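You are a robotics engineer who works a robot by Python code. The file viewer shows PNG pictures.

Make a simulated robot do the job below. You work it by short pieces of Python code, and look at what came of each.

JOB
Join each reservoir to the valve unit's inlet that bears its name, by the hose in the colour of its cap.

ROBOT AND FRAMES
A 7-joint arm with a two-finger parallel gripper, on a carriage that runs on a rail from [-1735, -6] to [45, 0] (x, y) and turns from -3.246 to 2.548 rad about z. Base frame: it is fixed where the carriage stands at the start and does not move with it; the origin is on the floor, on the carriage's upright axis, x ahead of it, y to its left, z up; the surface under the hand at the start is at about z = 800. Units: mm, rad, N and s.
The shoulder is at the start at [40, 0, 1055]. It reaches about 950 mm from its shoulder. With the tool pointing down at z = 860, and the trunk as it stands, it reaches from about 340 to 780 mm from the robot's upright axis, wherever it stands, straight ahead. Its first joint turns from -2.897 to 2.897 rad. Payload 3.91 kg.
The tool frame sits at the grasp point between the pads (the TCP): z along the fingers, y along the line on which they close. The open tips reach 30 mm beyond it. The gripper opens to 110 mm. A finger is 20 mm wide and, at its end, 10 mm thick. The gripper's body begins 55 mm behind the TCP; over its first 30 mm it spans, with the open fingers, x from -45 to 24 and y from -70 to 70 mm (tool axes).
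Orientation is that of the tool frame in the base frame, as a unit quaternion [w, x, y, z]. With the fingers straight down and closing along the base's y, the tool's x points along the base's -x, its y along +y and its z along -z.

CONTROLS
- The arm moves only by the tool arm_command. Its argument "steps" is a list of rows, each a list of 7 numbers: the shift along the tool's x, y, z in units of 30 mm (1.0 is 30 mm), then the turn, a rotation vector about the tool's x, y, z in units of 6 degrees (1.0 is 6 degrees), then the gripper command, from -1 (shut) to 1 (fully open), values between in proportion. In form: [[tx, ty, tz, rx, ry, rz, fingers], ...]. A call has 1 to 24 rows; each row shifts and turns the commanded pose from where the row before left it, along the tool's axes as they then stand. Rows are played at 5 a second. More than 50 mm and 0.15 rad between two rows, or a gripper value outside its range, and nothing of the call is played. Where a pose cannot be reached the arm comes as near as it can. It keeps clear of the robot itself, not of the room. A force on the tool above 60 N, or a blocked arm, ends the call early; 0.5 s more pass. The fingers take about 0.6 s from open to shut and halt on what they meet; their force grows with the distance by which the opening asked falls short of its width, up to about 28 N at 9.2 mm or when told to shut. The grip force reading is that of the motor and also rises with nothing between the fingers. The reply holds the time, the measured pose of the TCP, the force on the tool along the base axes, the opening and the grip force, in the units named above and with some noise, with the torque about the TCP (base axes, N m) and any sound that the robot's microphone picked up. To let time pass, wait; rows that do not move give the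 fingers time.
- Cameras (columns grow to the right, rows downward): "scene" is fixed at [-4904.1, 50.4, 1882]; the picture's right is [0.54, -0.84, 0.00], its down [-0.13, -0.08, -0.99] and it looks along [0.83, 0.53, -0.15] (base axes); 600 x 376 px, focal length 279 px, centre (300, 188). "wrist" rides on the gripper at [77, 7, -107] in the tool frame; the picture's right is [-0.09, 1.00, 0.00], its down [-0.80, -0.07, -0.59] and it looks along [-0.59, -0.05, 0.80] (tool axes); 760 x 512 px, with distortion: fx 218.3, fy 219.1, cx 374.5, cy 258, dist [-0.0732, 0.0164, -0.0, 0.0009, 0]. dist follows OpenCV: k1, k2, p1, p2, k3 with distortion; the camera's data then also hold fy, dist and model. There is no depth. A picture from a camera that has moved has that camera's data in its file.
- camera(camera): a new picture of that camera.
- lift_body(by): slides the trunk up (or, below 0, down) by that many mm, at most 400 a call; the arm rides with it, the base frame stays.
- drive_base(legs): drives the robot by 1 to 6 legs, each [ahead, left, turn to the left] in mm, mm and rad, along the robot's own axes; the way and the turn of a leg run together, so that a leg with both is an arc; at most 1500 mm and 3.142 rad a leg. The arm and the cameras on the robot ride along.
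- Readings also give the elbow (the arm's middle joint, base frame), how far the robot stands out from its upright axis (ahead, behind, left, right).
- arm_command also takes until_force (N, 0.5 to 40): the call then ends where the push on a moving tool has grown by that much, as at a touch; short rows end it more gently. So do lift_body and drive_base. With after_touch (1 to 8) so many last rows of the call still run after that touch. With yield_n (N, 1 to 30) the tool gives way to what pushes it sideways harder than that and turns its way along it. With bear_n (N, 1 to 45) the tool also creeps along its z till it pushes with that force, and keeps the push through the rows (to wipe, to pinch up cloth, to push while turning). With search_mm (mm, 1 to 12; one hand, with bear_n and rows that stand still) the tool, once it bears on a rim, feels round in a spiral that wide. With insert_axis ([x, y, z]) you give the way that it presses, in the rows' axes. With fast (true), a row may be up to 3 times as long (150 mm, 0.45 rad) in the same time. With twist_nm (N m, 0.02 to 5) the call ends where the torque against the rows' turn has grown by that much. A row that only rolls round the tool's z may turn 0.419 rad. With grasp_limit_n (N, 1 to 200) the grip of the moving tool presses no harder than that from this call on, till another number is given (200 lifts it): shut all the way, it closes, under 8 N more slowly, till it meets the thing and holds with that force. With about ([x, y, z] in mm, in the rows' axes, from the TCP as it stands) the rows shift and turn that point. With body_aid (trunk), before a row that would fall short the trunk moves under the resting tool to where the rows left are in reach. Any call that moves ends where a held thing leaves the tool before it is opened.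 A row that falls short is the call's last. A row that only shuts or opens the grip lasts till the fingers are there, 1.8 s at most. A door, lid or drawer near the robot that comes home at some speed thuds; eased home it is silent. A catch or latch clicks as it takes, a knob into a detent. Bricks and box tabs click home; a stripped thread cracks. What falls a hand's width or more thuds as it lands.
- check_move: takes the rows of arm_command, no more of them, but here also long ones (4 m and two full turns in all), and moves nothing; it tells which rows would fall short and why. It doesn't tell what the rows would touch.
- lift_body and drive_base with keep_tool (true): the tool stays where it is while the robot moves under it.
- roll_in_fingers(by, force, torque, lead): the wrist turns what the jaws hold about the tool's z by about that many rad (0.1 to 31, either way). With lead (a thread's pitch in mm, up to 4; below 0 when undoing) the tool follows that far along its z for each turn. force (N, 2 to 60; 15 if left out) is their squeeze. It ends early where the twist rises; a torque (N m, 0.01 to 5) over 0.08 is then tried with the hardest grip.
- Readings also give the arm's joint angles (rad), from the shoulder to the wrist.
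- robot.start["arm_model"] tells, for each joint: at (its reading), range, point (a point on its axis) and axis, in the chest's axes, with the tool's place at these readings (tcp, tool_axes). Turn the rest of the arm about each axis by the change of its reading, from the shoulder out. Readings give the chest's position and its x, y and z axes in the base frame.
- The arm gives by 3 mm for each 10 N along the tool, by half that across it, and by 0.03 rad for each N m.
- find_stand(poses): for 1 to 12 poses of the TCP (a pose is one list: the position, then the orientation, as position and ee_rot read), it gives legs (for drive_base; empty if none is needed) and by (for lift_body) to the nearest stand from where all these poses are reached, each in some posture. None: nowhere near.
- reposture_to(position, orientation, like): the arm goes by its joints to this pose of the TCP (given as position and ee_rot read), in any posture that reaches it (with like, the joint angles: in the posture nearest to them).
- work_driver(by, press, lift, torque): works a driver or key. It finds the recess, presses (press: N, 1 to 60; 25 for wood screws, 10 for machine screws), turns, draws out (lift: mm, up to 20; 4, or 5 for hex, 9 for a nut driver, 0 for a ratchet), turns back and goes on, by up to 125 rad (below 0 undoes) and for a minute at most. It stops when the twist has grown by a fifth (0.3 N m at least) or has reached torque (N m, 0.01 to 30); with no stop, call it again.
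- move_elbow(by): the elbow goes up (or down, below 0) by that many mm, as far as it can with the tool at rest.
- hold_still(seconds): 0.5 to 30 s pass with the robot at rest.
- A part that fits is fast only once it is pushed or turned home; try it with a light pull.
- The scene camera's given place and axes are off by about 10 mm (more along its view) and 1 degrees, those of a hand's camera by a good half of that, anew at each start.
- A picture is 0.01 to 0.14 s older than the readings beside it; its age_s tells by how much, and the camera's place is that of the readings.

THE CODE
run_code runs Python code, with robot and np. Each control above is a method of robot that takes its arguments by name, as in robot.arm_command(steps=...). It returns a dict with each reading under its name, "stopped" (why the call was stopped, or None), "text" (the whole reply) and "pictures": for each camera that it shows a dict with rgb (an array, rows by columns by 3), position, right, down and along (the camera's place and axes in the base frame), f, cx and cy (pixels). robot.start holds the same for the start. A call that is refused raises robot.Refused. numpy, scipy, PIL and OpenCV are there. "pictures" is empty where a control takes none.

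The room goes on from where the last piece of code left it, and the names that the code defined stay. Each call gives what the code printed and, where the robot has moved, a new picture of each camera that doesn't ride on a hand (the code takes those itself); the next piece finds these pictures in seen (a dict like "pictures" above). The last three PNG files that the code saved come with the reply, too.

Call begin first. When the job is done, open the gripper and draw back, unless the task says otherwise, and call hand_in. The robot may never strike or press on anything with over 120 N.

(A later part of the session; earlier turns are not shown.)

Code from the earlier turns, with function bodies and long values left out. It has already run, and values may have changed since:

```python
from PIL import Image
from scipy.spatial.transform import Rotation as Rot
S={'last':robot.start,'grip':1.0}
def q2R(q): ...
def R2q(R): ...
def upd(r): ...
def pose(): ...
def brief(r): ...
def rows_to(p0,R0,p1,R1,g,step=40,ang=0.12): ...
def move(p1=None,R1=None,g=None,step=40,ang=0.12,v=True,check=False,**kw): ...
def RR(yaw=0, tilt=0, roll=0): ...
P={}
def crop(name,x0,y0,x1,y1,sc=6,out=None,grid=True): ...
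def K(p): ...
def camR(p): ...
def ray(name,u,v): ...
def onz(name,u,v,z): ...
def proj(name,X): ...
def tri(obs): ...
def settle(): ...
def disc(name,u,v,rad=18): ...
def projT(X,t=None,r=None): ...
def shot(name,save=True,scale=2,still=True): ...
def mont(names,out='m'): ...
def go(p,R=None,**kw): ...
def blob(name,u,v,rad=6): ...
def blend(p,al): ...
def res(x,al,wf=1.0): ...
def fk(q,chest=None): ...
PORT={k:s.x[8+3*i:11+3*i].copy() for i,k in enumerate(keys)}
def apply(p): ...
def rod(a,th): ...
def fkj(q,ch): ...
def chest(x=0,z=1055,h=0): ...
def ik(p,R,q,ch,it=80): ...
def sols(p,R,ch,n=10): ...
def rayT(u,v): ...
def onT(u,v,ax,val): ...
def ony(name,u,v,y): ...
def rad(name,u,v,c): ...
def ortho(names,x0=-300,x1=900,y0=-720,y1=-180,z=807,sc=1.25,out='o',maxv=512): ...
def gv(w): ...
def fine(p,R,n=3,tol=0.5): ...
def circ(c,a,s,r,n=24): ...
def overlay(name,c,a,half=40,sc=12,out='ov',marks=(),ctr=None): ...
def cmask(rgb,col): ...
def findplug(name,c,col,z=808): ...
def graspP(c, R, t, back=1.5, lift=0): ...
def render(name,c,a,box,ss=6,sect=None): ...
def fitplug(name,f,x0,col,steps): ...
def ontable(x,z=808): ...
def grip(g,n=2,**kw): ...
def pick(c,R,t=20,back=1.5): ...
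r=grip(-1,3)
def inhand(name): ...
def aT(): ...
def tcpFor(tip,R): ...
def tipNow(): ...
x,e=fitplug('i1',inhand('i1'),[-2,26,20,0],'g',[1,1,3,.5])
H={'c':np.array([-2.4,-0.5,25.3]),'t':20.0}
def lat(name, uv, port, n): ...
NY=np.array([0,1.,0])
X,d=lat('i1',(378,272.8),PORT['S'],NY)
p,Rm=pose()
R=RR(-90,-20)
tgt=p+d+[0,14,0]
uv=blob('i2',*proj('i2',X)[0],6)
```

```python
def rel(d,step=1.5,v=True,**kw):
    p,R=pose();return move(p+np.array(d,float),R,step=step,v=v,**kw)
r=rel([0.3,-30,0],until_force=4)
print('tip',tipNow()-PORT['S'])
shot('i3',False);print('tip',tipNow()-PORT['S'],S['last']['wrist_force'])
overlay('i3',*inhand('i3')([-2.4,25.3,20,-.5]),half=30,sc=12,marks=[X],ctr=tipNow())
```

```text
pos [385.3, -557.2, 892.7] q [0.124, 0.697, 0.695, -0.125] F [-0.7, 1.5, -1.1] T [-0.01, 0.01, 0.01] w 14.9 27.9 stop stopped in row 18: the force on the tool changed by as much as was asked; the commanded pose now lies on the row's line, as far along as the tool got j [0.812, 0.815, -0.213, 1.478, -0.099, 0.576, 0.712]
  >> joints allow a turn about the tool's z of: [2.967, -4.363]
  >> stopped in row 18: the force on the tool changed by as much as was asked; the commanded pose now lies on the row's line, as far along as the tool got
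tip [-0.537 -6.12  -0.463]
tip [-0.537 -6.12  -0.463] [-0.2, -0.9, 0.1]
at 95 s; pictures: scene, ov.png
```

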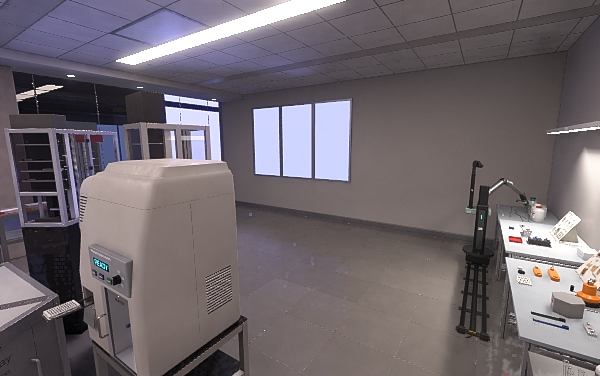

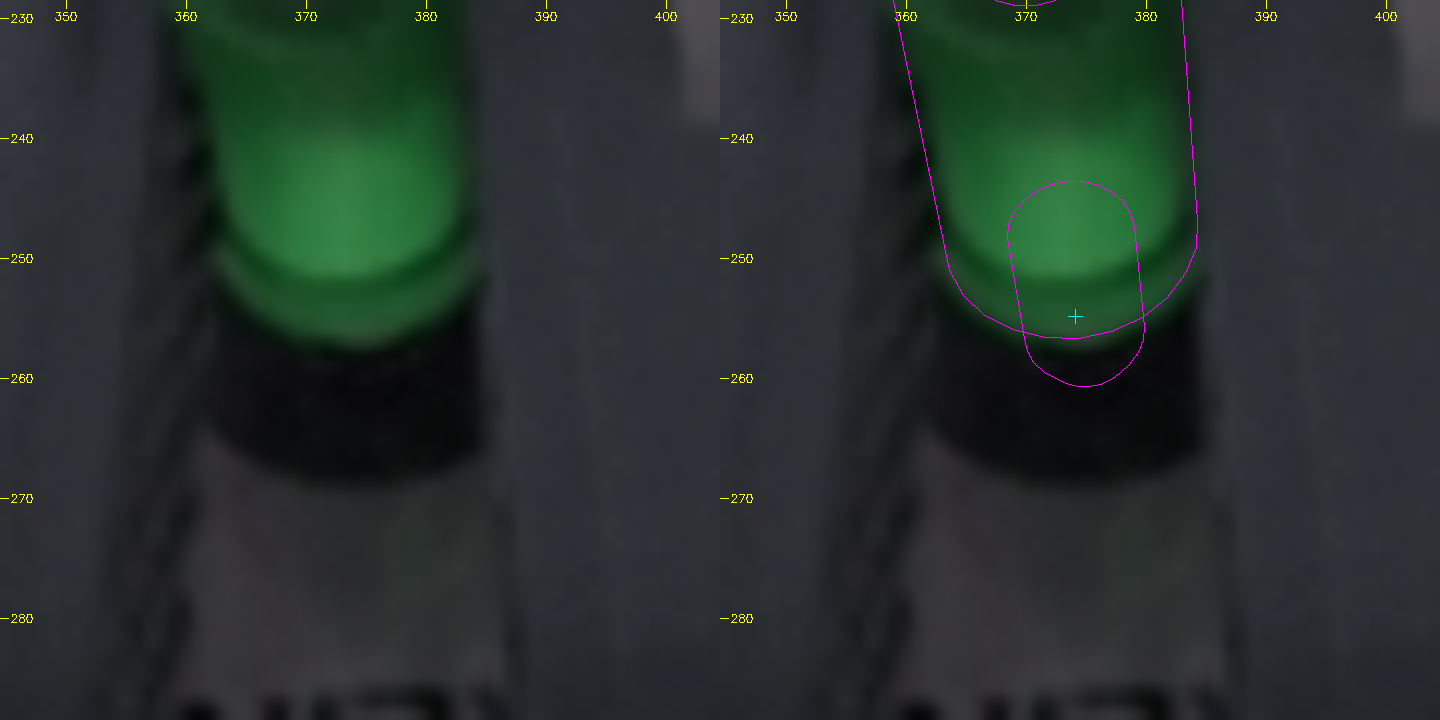

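```python
def push(axis,port,n=12,d=1.5,fmax=24):
    axis=np.array(axis,float)
    for i in range(n):
        p,R=pose();t=R.T@axis*d/30
        r=upd(robot.arm_command(steps=[[*map(float,t),0,0,0,S['grip']],[0,0,0,0,0,0,S['grip']],[0,0,0,0,0,0,S['grip']]]))
        F=np.array(r['wrist_force']);ex=[l for l in r['text'].split('\n') if any(w in l.lower() for w in ('sound','click','heard','stopped','mean'))]
        print(i,(tipNow()-port).round(1),F,r['grip_width'],ex)
        if abs(F@axis)>fmax or r['stopped'] or 'click' in r['text']: break
    return r
r=push([0,-1,0],PORT['S']);print(r['text'])
shot('i4',False)
overlay('i4',*inhand('i4')([-2.4,25.3,20,-.5]),half=30,sc=12,marks=[X],ctr=tipNow())
```

```text
0 [-0.7 -6.  -0.5] [-0.1  3.4 -1.5] 14.7 ['mean force: [0.59, 2.83, -0.68]']
1 [ 0.4 -6.7  0.2] [1.6 2.8 0.1] 14.7 ['mean force: [0.72, 2.96, 0.91]']
2 [-0.  -8.2 -0.9] [0.2 3.  0.3] 14.7 ['mean force: [0.28, 2.66, 0.25]']
3 [-0.5 -8.8 -0.9] [ 0.   5.6 -0.3] 14.7 ['mean force: [0.51, 4.95, 0.52]']
4 [  0.4 -10.3  -1.4] [-1.7  8.6  0.9] 14.7 ['mean force: [-1.3, 7.74, 0.28]']
5 [  0.7 -11.2  -0.7] [-0.5  9.8 -0.1] 14.7 ['mean force: [-0.88, 10.58, 0.28]']
6 [  0.4 -11.4  -1.7] [-1.6 12.5  0.5] 14.7 ['mean force: [-2.08, 12.25, 1.16]']
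7 [  0.4 -13.4  -1.4] [-0.8  8.5  0.7] 14.7 ['mean force: [-1.13, 9.22, -0.13]', 'heard: snap']
8 [ -0.6 -15.5  -1.6] [-0.8  9.5  0.7] 14.7 ['mean force: [-1.34, 8.9, 1.02]']
9 [ -0.5 -15.9  -1.6] [-2.5 11.9  0.3] 14.7 ['mean force: [-2.42, 12.48, 1.64]']
10 [ -0.5 -15.9  -1.6] [-2.9 15.9  1.3] 14.7 ['mean force: [-3.26, 16.45, 1.94]']
11 [ -0.4 -16.7  -0.3] [-3.4 20.1  2.1] 14.7 ['mean force: [-3.19, 19.01, 2.86]']
clock: 103.4
position: [385.6, -568.2, 893.6]
ee_rot: [0.115, 0.698, 0.697, -0.121]
wrist_force: [-3.4, 20.1, 2.1]
mean force: [-3.19, 19.01, 2.86]
ft_torque: [0.36, 0.06, -0.04]
grip_width: 14.7
grasp_force: 28.3
joint angles: [0.84, 0.841, -0.195, 1.419, -0.087, 0.625, 0.684]
elbow: [239.7, -233.5, 1278.4]
joints allow a turn about the tool's z of: [2.967, -4.363]
trunk travel left (down, up): [-500.0, 90.0]
robot x, y, heading: [0.9, -0.0, -0.001]
stands out: [446.0, 1945.0, 221.0, 590.0]
chest position: [-0.5, 1.5, 1055.6]
chest axes: [[1.0, 0.0002, 0.0003], [-0.0002, 1.0, -0.0013], [-0.0003, 0.0013, 1.0]]
at 104 s; pictures: scene, ov.png
```

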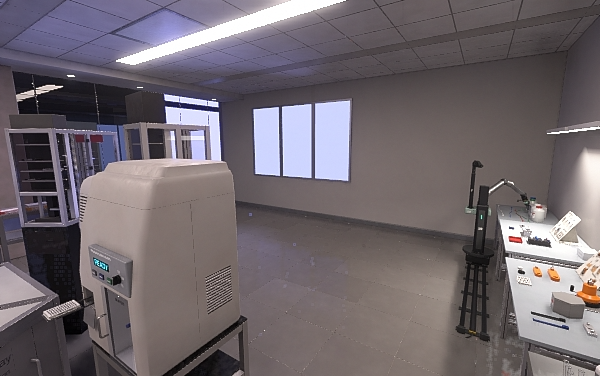

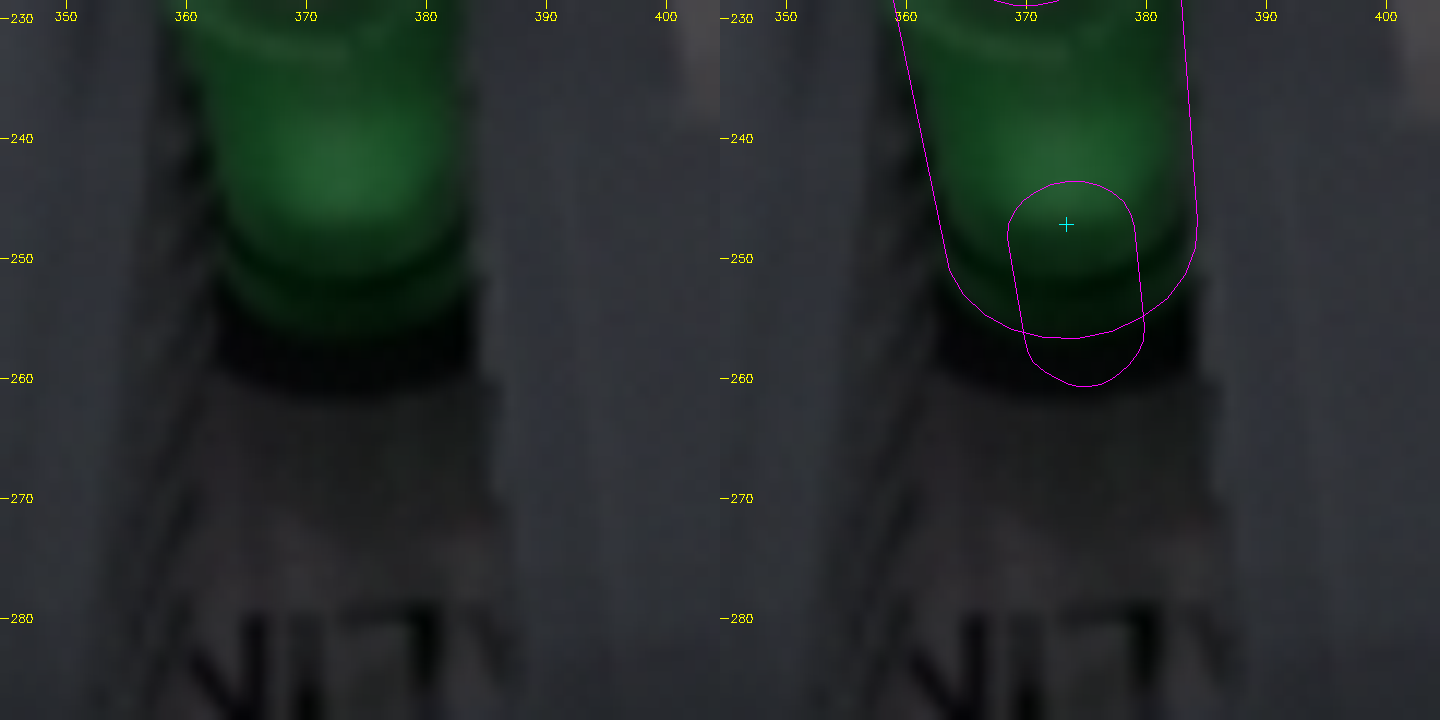

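```python
def stepT(axis,d):
    p,R=pose();t=R.T@np.array(axis,float)*d/30
    return upd(robot.arm_command(steps=[[*map(float,t),0,0,0,S['grip']]]+[[0,0,0,0,0,0,S['grip']]]*3))
import re
def meanF(r):
    m=re.search(r'mean force: \[(.*?)\]',r['text']);return np.array([float(x) for x in m.group(1).split(',')]) if m else np.array(r['wrist_force'])
def heard(r): return [l for l in r['text'].split('\n') if 'heard' in l or 'stopped' in l]
def pulltest(axis,port,f=5,n=12):
    axis=np.array(axis,float)
    for i in range(n):
        r=stepT(-axis,1.5);F=meanF(r);print(' pull',(tipNow()-port).round(1),F.round(1),heard(r))
        if F@axis>f: break
    held=F@axis>f
    for i in range(4):
        if F@axis<1.5: break
        r=stepT(axis,1.2);F=meanF(r)
    print('held' if held else 'NOT HELD',(tipNow()-port).round(1),F.round(1));return held
pulltest([0,-1,0],PORT['S'])
```

```text
pull [ -0.5 -16.7  -0.4] [-2.9 16.2  1.7] []
 pull [ -0.4 -16.7  -0.3] [-3.2 12.8  1.2] []
 pull [ -0.6 -16.7  -0.3] [-2.2 10.4  0.7] []
 pull [ -0.4 -16.6  -0.3] [-1.   7.4  0.7] []
 pull [ -0.4 -16.7  -0.2] [ 0.2  3.1 -0.6] []
 pull [ -0.6 -16.6  -0.3] [ 0.3  0.1 -0.6] []
 pull [  0.1 -15.2  -1.1] [ 0.5 -3.1 -1.1] []
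 pull [  0.2 -15.1  -0.9] [ 1.6 -7.9 -1.2] []
held [  0.  -15.1  -1. ] [ 0.   0.5 -0.3]
at 114 s; pictures: scene
```

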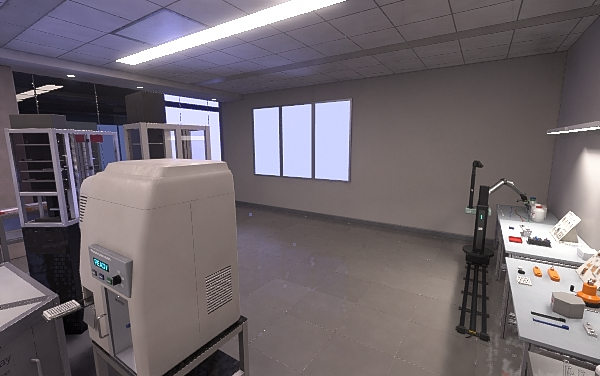

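```python
grip(gv(32),3)
p,R=pose()
move(p+[0,12,28],R,step=8,until_force=5,v=False)
r=move(p+[0,50,80],R,step=20,until_force=5)
shot('j1',False)
go([300,-440,1130],RR(-90,10),g=1,v=False);shot('j2',False)
go([-50,-450,1130],RR(-90,10),v=False);shot('j3',False)
mont(['j1','j2','j3'])
ortho(['j2','j3'])
```

```text
pos [385.3, -519.8, 974.5] q [0.124, 0.697, 0.695, -0.126] F [0.1, 0.1, -0.9] T [0.02, -0.01, 0.0] w 31.7 0.2 stop None j [0.74, 0.628, -0.248, 1.573, -0.112, 0.674, 0.728]
  >> joints allow a turn about the tool's z of: [2.967, -4.363]
at 125 s; pictures: scene, m.png, o.png
```

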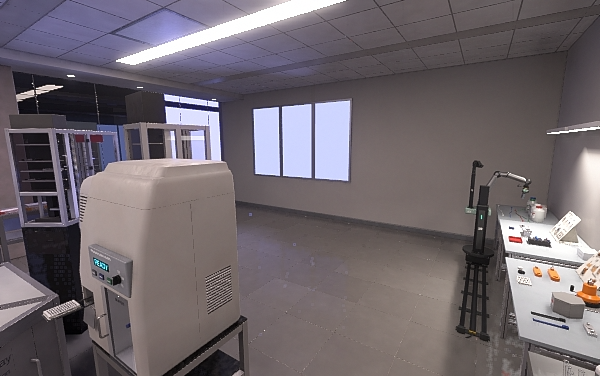

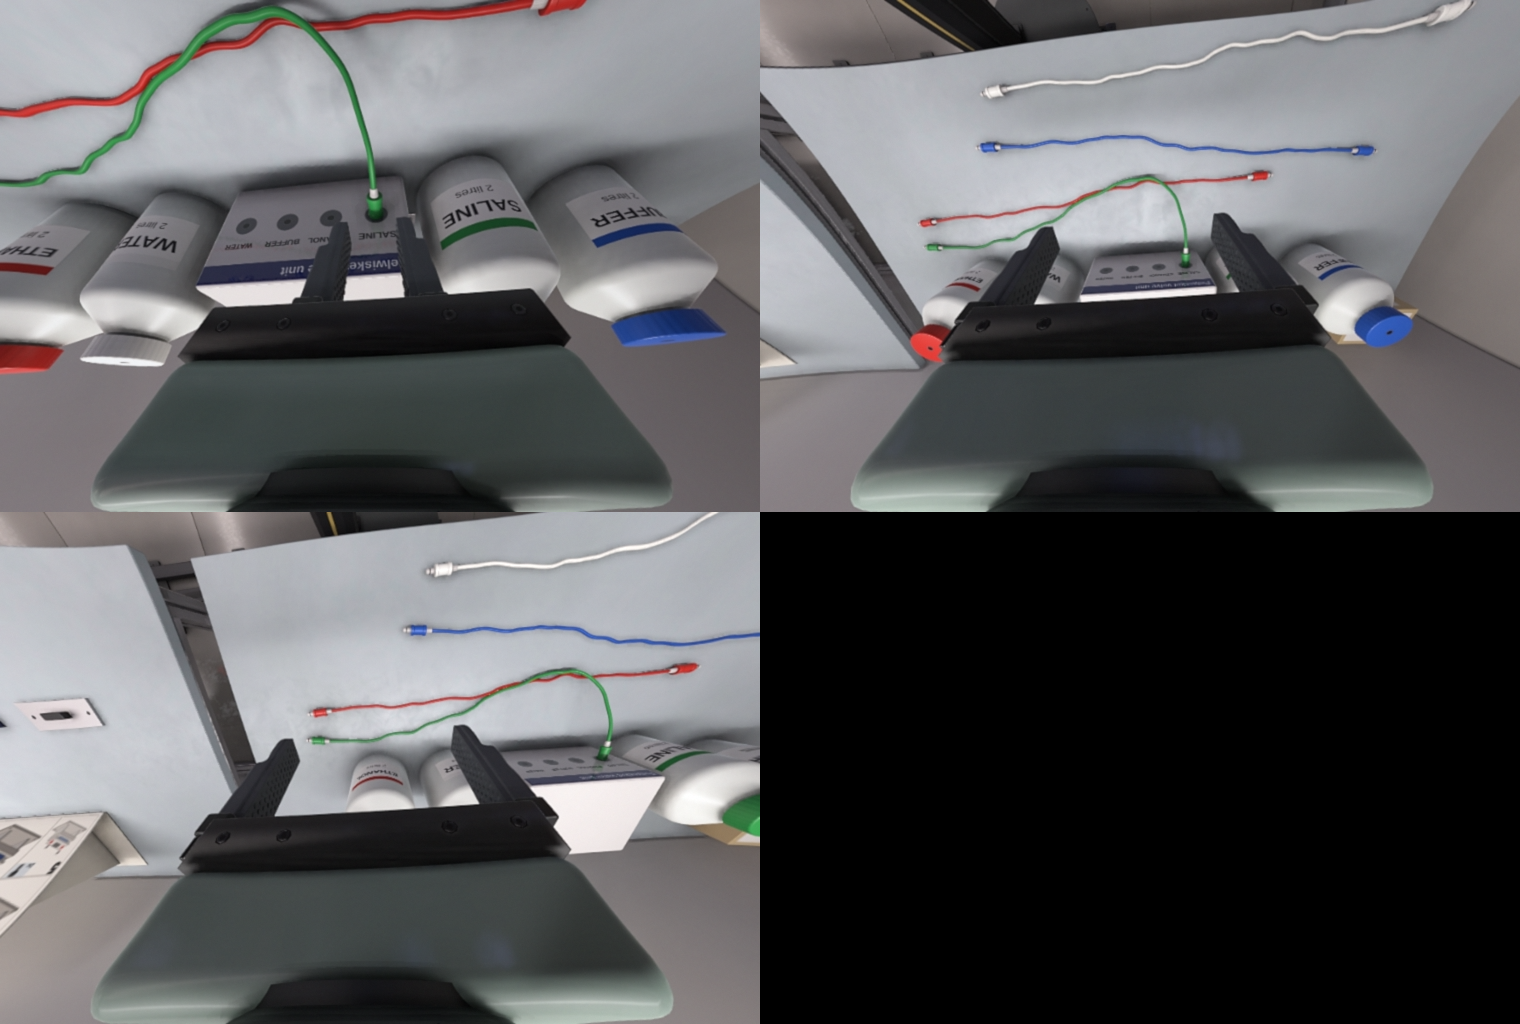

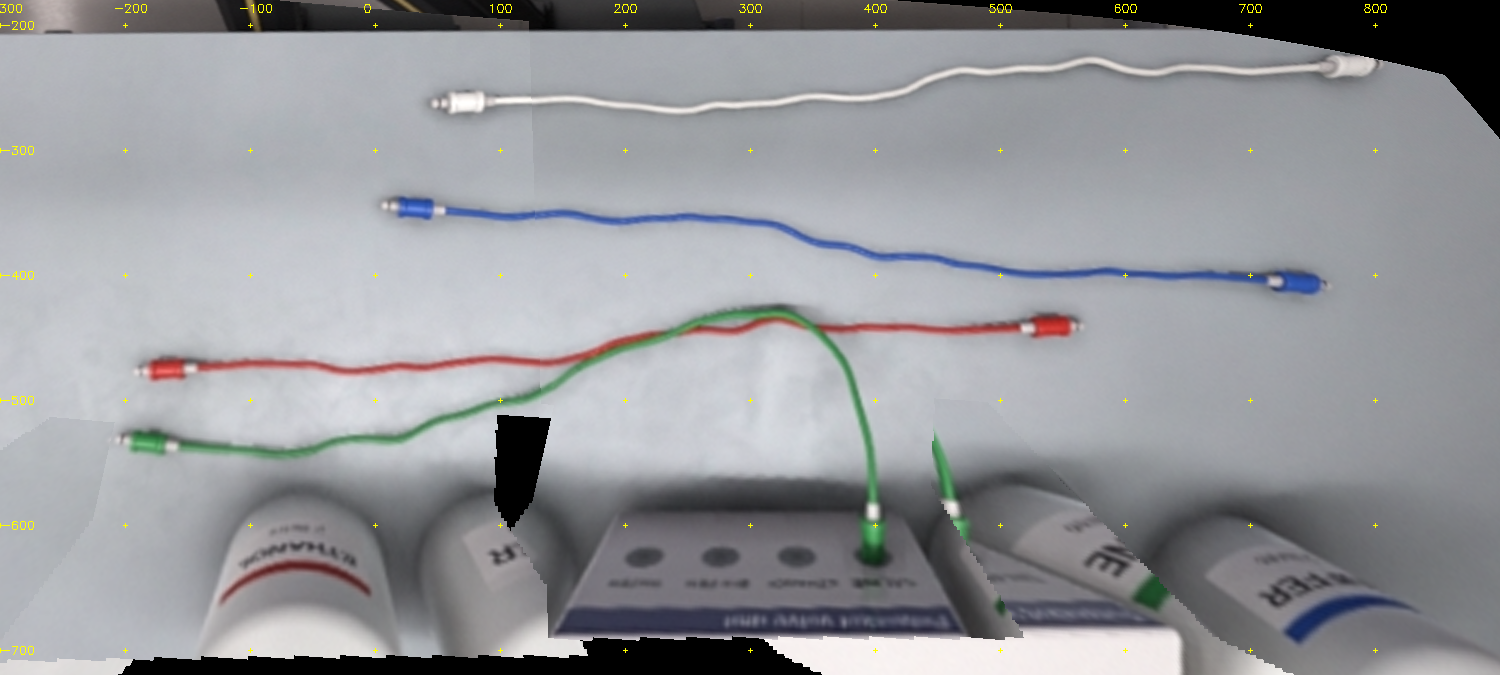

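```python
x,e=fitplug('j3',ontable,[-182,-532,178],'g',[2,2,4]);print(x,e)
R=RR(-168,-15)
go([-150,-480,1080],RR(-150,-5),g=gv(38),v=False)
go(graspP([x[0],x[1]+25,808],R,15,lift=150),R,v=False)
go(graspP([x[0],x[1]+5,808],R,15,lift=45),R,until_force=5)
shot('p1')
x,e=fitplug('p1',lambda x:ontable(x,809),x,'g',[2,2,4]);print(x,e)
overlay('p1',*ontable(x,809),half=32,sc=11)
```

```text
[-180.134 -533.342  173.118] 0.022746873733906103
pos [-173.6, -524.7, 876.2] q [0.013, 0.986, 0.102, -0.13] F [0.2, -0.3, 0.8] T [-0.02, -0.01, -0.01] w 38.4 0.0 stop None j [1.471, 0.782, -0.557, 1.721, 0.272, 0.607, 0.853]
  >> joints allow a turn about the tool's z of: [2.793, -4.712]
[-181.237 -532.273  172.928] 0.10307939013468452
at 133 s; pictures: scene, p1.png, ov.png
```

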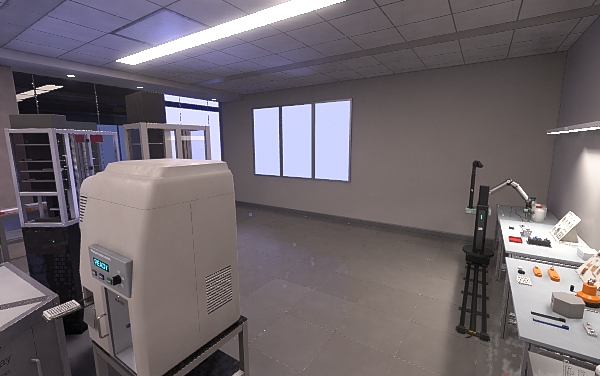

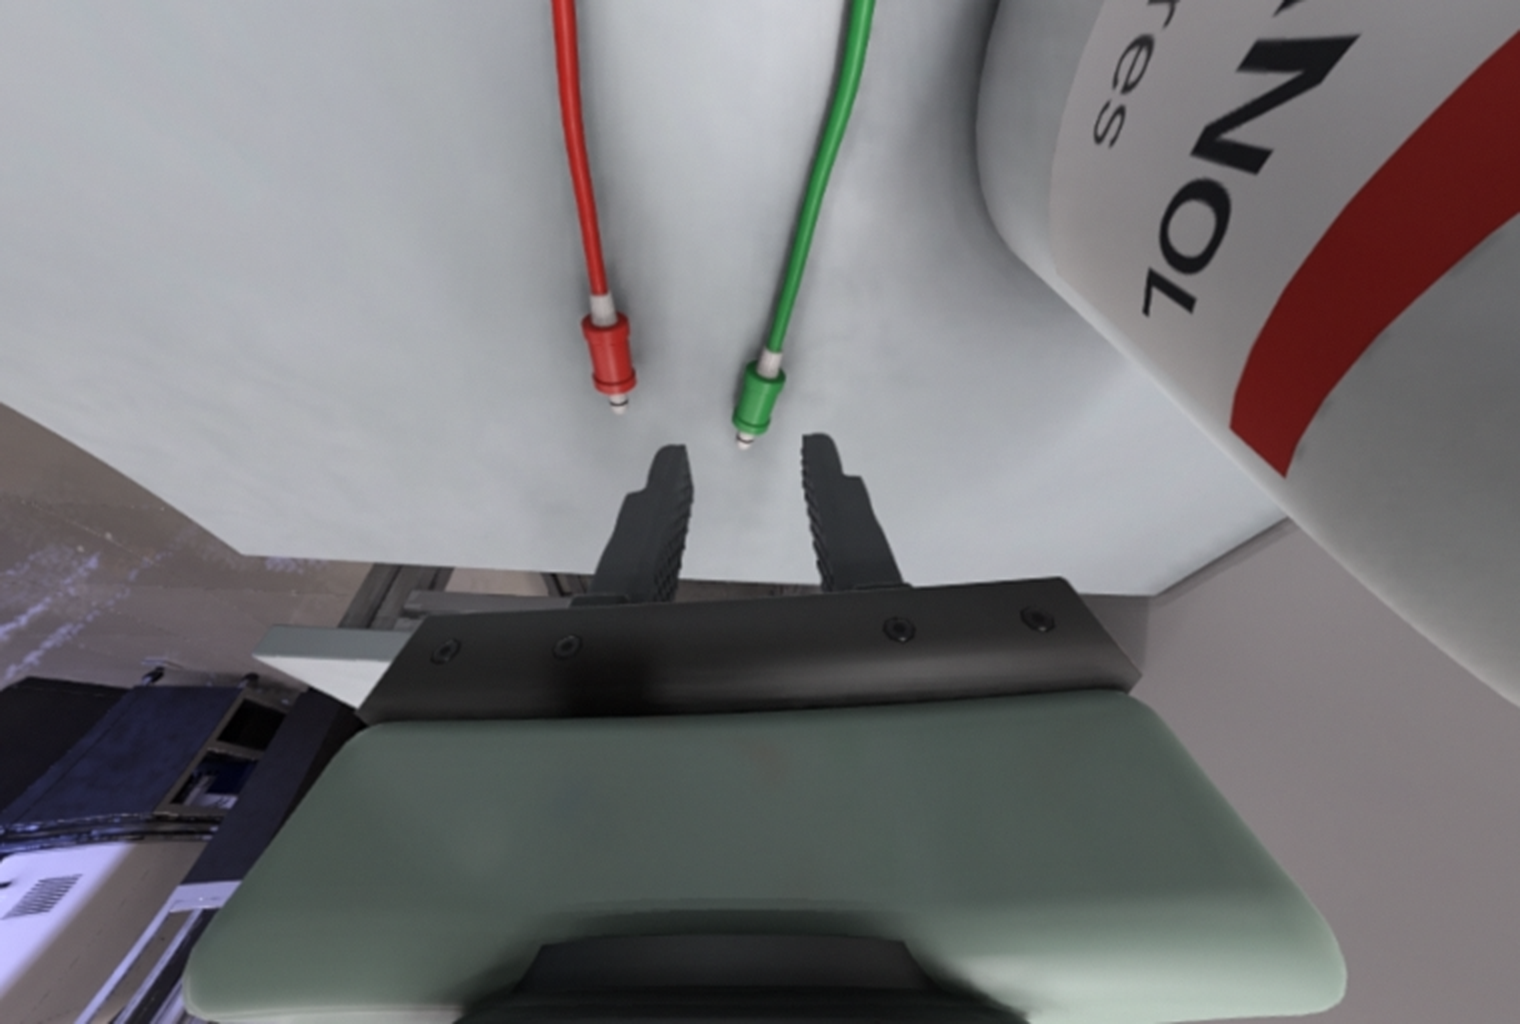

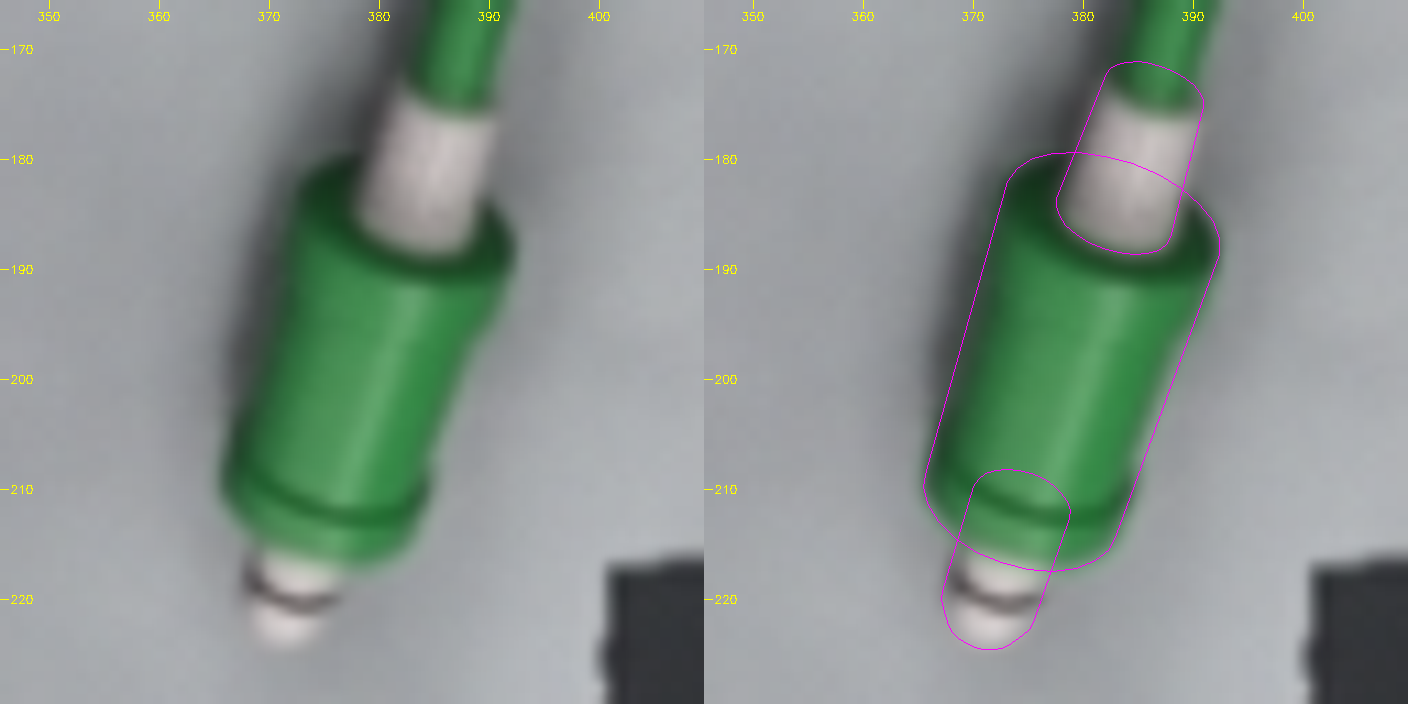

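```python
def close_lift(col,t,dz=30,dxy=(0,0)):
    grip(gv(22),1);r=grip(-1,3);print('grip',r['grip_width'],r['grasp_force'],r['wrist_force'])
    p,R=pose();move(p+[*dxy,dz],step=10,v=False)
    shot('p4',False);return hand('p4',col,t)
def hand(n,col,t):
    x,e=fitplug(n,inhand(n),[-2,25,t,-.5],col,[1,1,3,.5]);print('in hand',x,round(e,3),'w',S['last']['grip_width'])
    overlay(n,*inhand(n)(x),half=30,sc=12);return x
R=RR(-171,-15)
pick([-181,-532,808],R,15)
close_lift('g',15,dxy=(5,8))
```

```text
err [-0.6 -0.4  0.9]
pos [-173.4, -530.6, 831.3] q [0.009, 0.989, 0.078, -0.129] F [-0.1, -0.1, 0.6] T [-0.03, 0.0, -0.04] w 38.4 0.0 stop stopped in row 9: the force on the tool changed by as much as was asked; the commanded pose now lies on the row's line, as far along as the tool got j [1.487, 0.88, -0.538, 1.688, 0.318, 0.562, 0.894]
  >> joints allow a turn about the tool's z of: [2.618, -4.887]
  >> stopped in row 9: the force on the tool changed by as much as was asked; the commanded pose now lies on the row's line, as far along as the tool got
vs planned [-0.3  0.2 -0.8]
grip 15.0 27.5 [-0.4, 0.0, 0.2]
in hand [-3.473 25.082 18.576 -0.263] 0.137 w 15.0
at 142 s; pictures: scene, ov.png
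```

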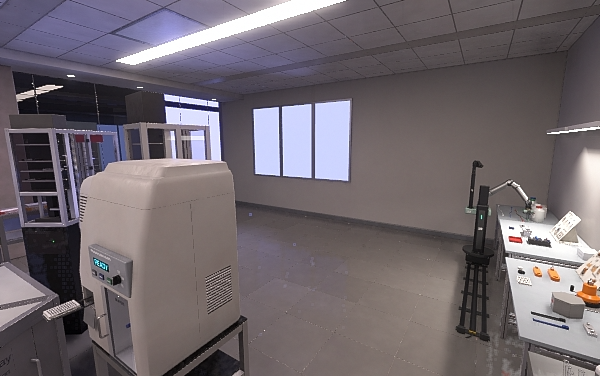

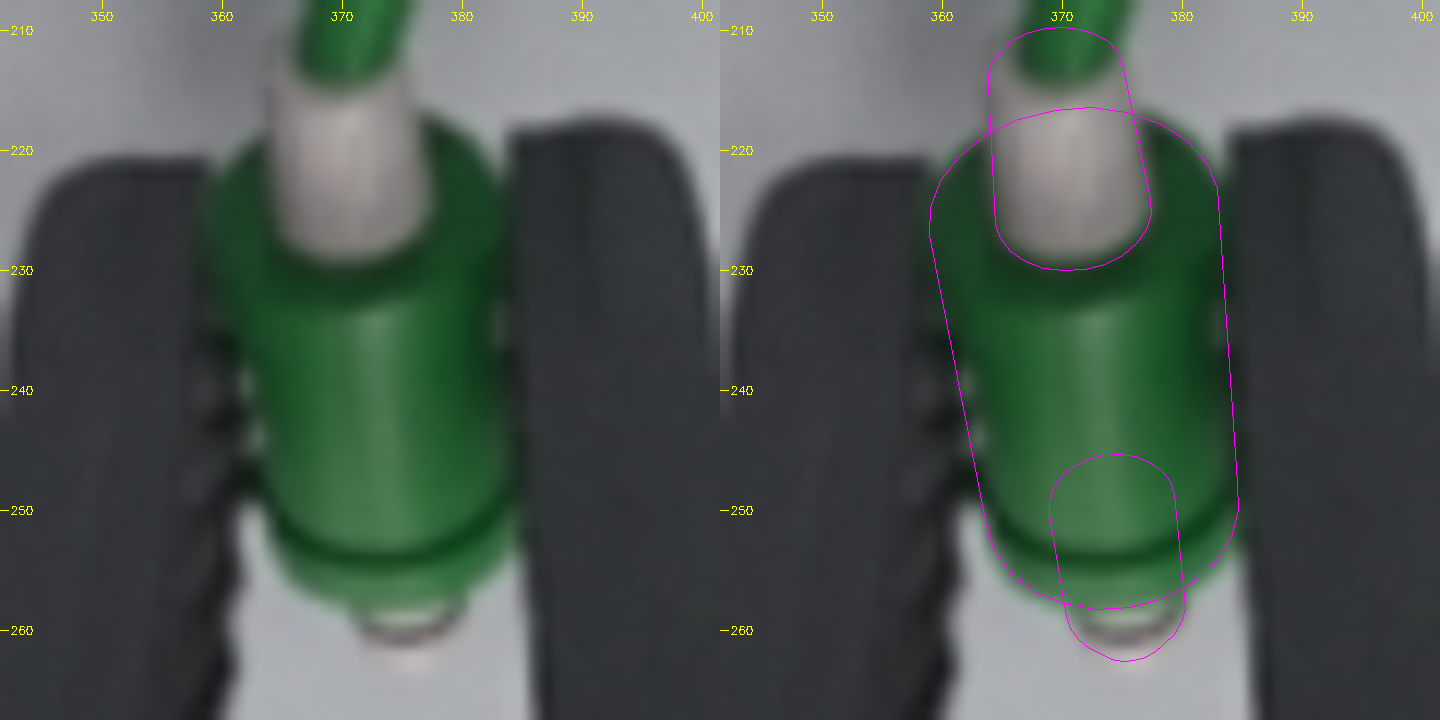

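```python
H={'c':np.array([-3.0,-0.3,24.5]),'t':16.5}
def chain(wps,n=None):
    p,R=pose();rows=[];n=n or 24//len(wps)
    for q,Q in wps:
        q=np.array(q,float);ang=np.linalg.norm(Rot.from_matrix(R.T@Q).as_rotvec())
        rows+=rows_to(p,R,q,Q,S['grip'],max(np.linalg.norm(q-p),1)/n*1.001,max(ang,.01)/n*1.001);p,R=q,Q
    r=robot.check_move(steps=rows);return r['text']
def simchain(wps,ch=None,q=None):
    r=S['last'];ch=ch or (np.array(r['chest position']),np.array(r['chest axes']).T)
    q=np.array(r['joint angles']) if q is None else q;p,R=pose()
    for a,Q in wps:
        a=np.array(a,float);rv=Rot.from_matrix(R.T@Q).as_rotvec();worst=0
        for s in np.linspace(0,1,12)[1:]:
            q,e,pts=ik(p+(a-p)*s,R@Rot.from_rotvec(rv*s).as_matrix(),q,ch,it=20);worst=max(worst,e)
        p,R=a,Q;print('  ',q.round(2),round(worst,3),pts[3].round(0))
for psi in (-200,-220):
    Rc=RR(psi,90-H['t']);pc=tcpFor(PORT['cS']+[0,0,40],Rc)
    w=[([-100,-460,950],RR(-171,-15)),([150,-430,1020],RR(-180,0)),([400,-430,1090],RR(-190,45)),([560,-480,1100],Rc),(pc,Rc)]
    print(psi,chain(w));simchain(w)
```

```text
-200 every row is in reach
   [ 1.15  0.54 -0.77  1.98  0.2   0.66  1.01] 0.0 [ 105. -209. 1368.]
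   [ 0.66  0.35 -0.78  1.96  0.3   0.95  1.55] 0.0 [ 145. -115. 1404.]
   [ 0.67  0.32 -0.49  1.89  1.19  0.82  1.41] 0.0 [ 147. -106. 1407.]
   [ 0.74  0.56 -0.2   1.71  2.14  0.69  0.82] 0.0 [ 207. -162. 1358.]
   [1.14 0.75 0.01 1.37 1.74 0.75 1.06] 0.0 [ 160. -260. 1308.]
-220 every row is in reach
   [ 1.15  0.54 -0.77  1.98  0.2   0.66  1.01] 0.0 [ 105. -209. 1368.]
   [ 0.66  0.35 -0.78  1.96  0.3   0.95  1.55] 0.0 [ 145. -115. 1404.]
   [ 0.67  0.32 -0.49  1.89  1.19  0.82  1.41] 0.0 [ 147. -106. 1407.]
   [ 0.07  0.73 -0.96  1.79  2.58  0.62  1.  ] 0.0 [ 305.  -50. 1325.]
   [ 0.5   0.81 -0.8   1.56  2.34  0.74  1.12] 0.0 [ 283. -163. 1300.]
at 142 s; pictures: scene
```

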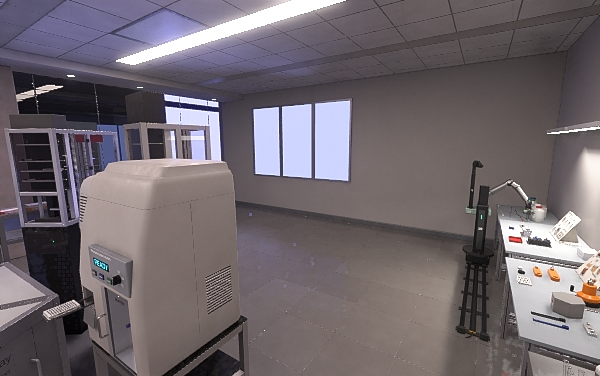

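```python
go([-100,-460,950],RR(-171,-15),step=25,v=False)
go([150,-430,1020],RR(-180,0),step=25);shot('k1',False)
go([400,-430,1090],RR(-190,45),step=25,ang=.08);shot('k2',False)
mont(['k1','k2'])
def scene(out='s'):
    s=robot.camera(camera='scene')['pictures']['scene']['rgb']
    Image.fromarray(s[155:255,470:570]).resize((900,900),Image.LANCZOS).save(out+'.png')
scene()
```

```text
pos [150.4, -429.6, 1018.8] q [0.003, 1.0, 0.0, 0.002] F [1.4, 0.0, -0.2] T [0.03, 0.01, 0.02] w 15.0 27.7 stop None j [0.73, 0.325, -0.7, 1.963, 0.26, 0.937, 1.585]
  >> joints allow a turn about the tool's z of: [2.094, -4.887]
pos [399.5, -432.4, 1090.6] q [0.032, 0.922, -0.08, 0.378] F [0.2, -0.8, 0.5] T [-0.03, 0.0, 0.0] w 15.0 28.2 stop None j [0.74, 0.305, -0.403, 1.888, 1.143, 0.799, 1.442]
  >> joints allow a turn about the tool's z of: [1.571, -4.538]
at 150 s; pictures: scene, m.png, s.png
```

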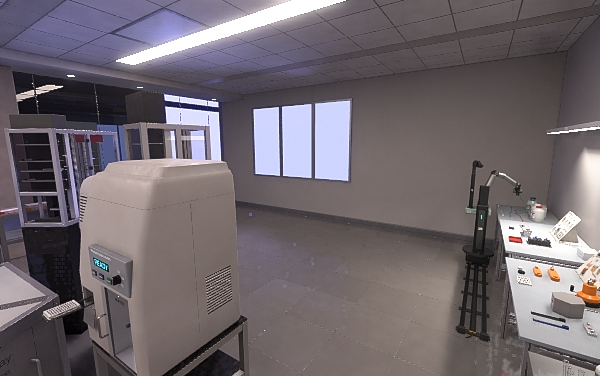

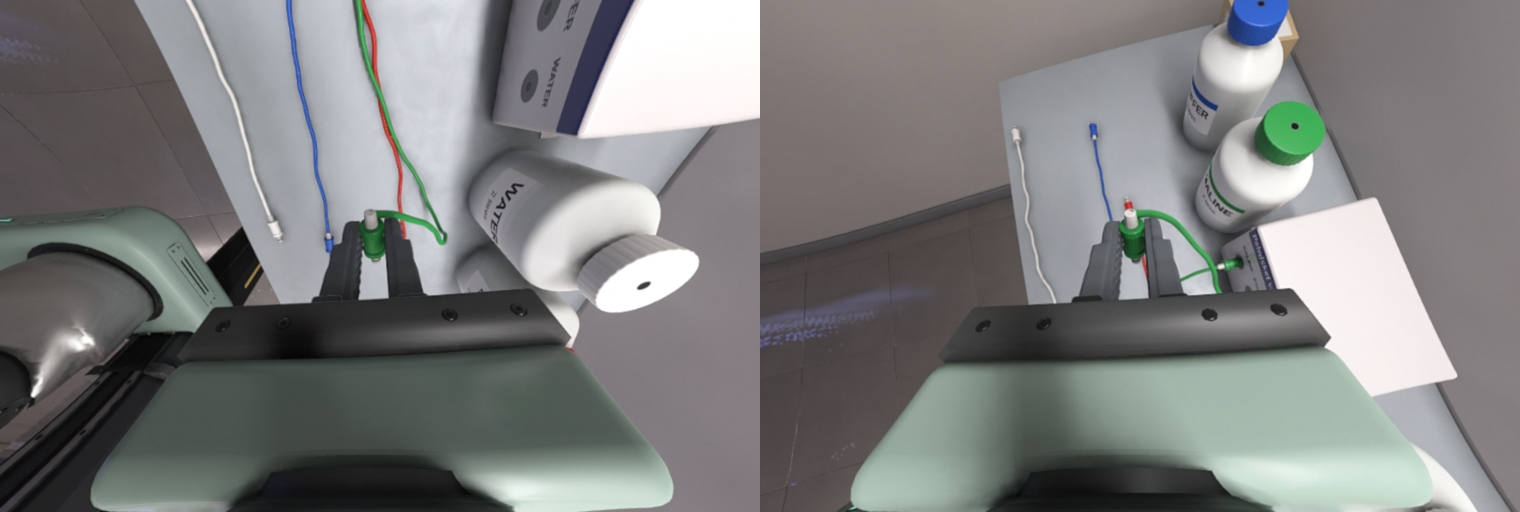

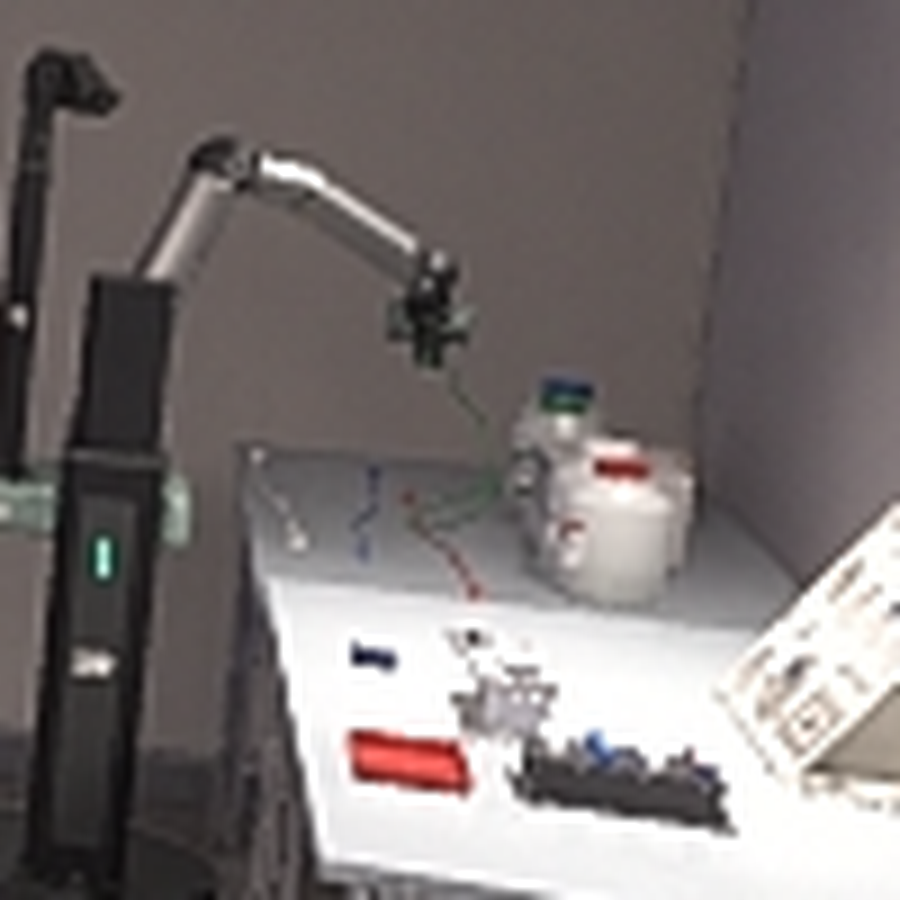

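```python
Rc=RR(-200,90-H['t'])
go([600,-400,1080],Rc,step=25,ang=.08);shot('k1',False)
go([800,-340,1020],Rc,step=25);shot('k2',False)
mont(['k1','k2']);scene()
```

```text
pos [600.3, -399.1, 1080.0] q [0.103, 0.789, -0.141, 0.59] F [-0.4, -0.4, 0.0] T [-0.02, 0.04, -0.02] w 15.0 27.5 stop None j [0.545, 0.529, -0.227, 1.841, 2.433, 0.653, 0.604]
  >> joints allow a turn about the tool's z of: [3.142, -4.887]
pos [801.8, -339.9, 1021.8] q [0.104, 0.789, -0.14, 0.59] F [-0.1, 0.2, -0.9] T [-0.03, 0.03, -0.02] w 15.0 28.2 stop None j [0.309, 0.923, -0.232, 1.283, 2.742, 0.382, 0.525]
  >> joints allow a turn about the tool's z of: [2.793, -5.236]
at 157 s; pictures: scene, m.png, s.png
```

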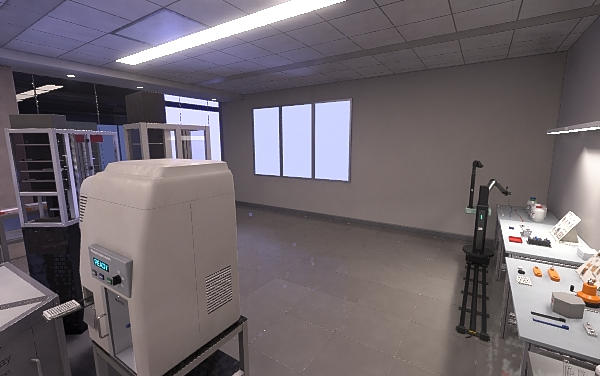

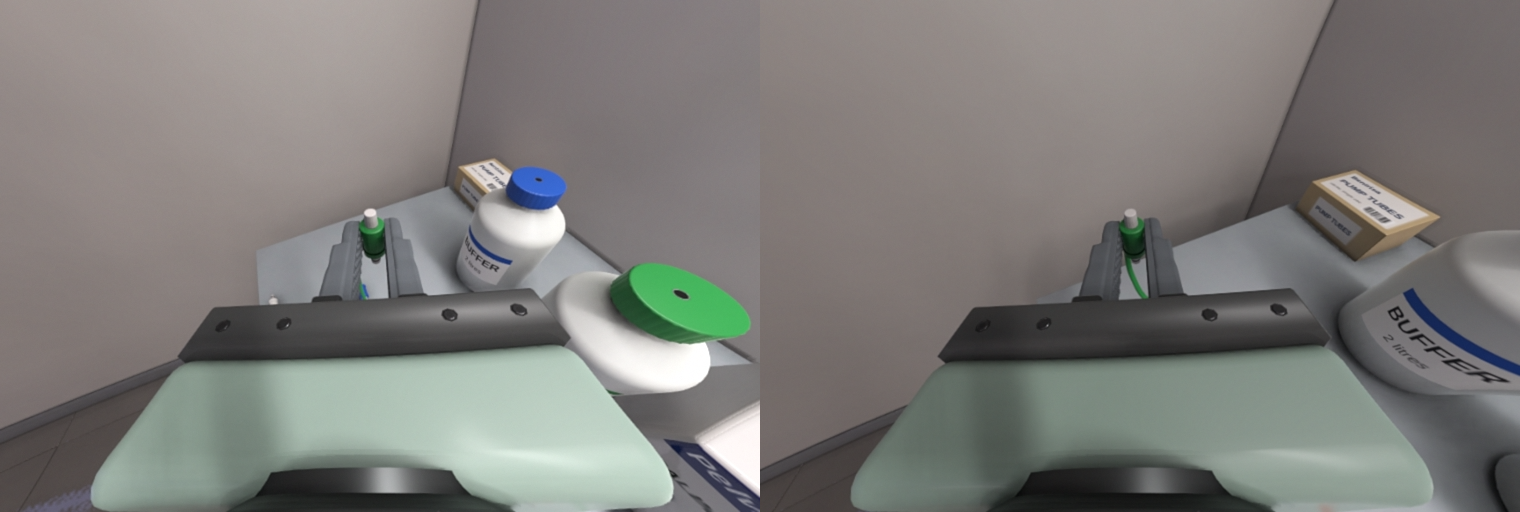

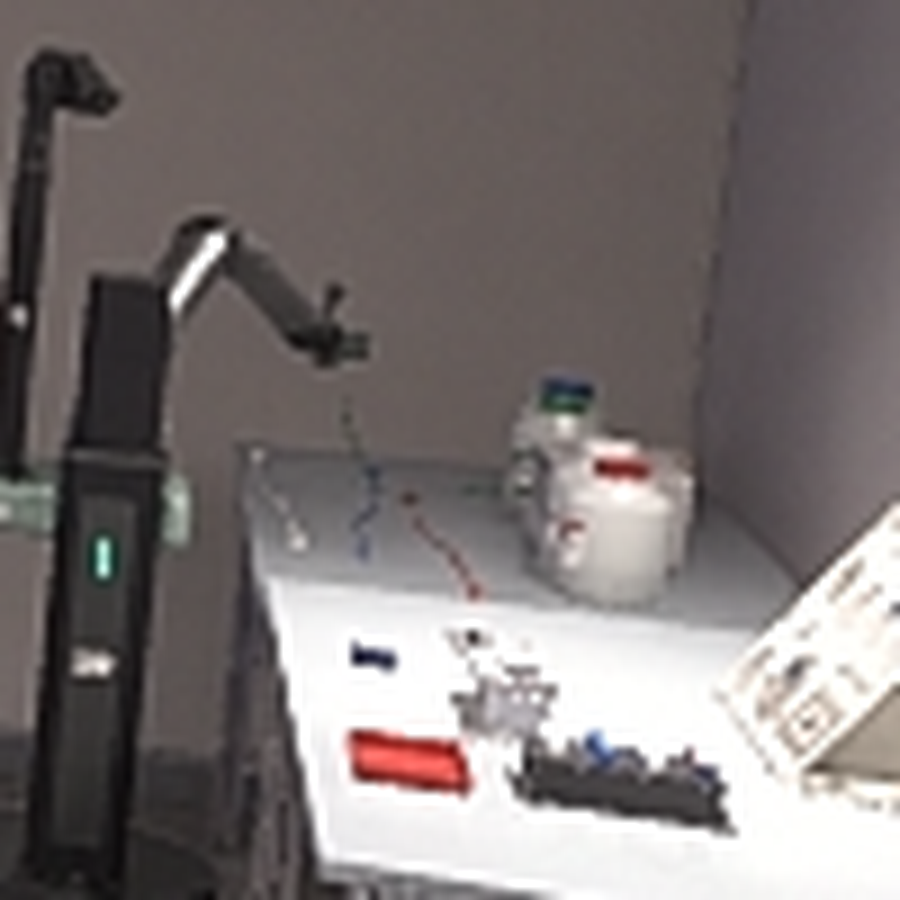

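```python
go([680,-450,1090],Rc,step=25,v=False)
go(tcpFor(PORT['cS']+[50,90,40],Rc),Rc,step=20,v=False);shot('k1',False)
go(tcpFor(PORT['cS']+[0,0,30],Rc),Rc,step=15,until_force=5);shot('k2')
x=hand('k2','g',16)
```

```text
pos [483.9, -622.6, 1079.8] q [0.105, 0.79, -0.138, 0.588] F [0.2, -0.6, 0.5] T [0.01, 0.03, 0.0] w 15.0 28.0 stop None j [1.047, 0.771, -0.138, 1.381, 1.819, 0.826, 1.051]
  >> joints allow a turn about the tool's z of: [1.92, -4.189]
in hand [ 0.08  11.576 -9.804  0.192] 0.103 w 15.0
at 167 s; pictures: scene, k2.png, ov.png
```

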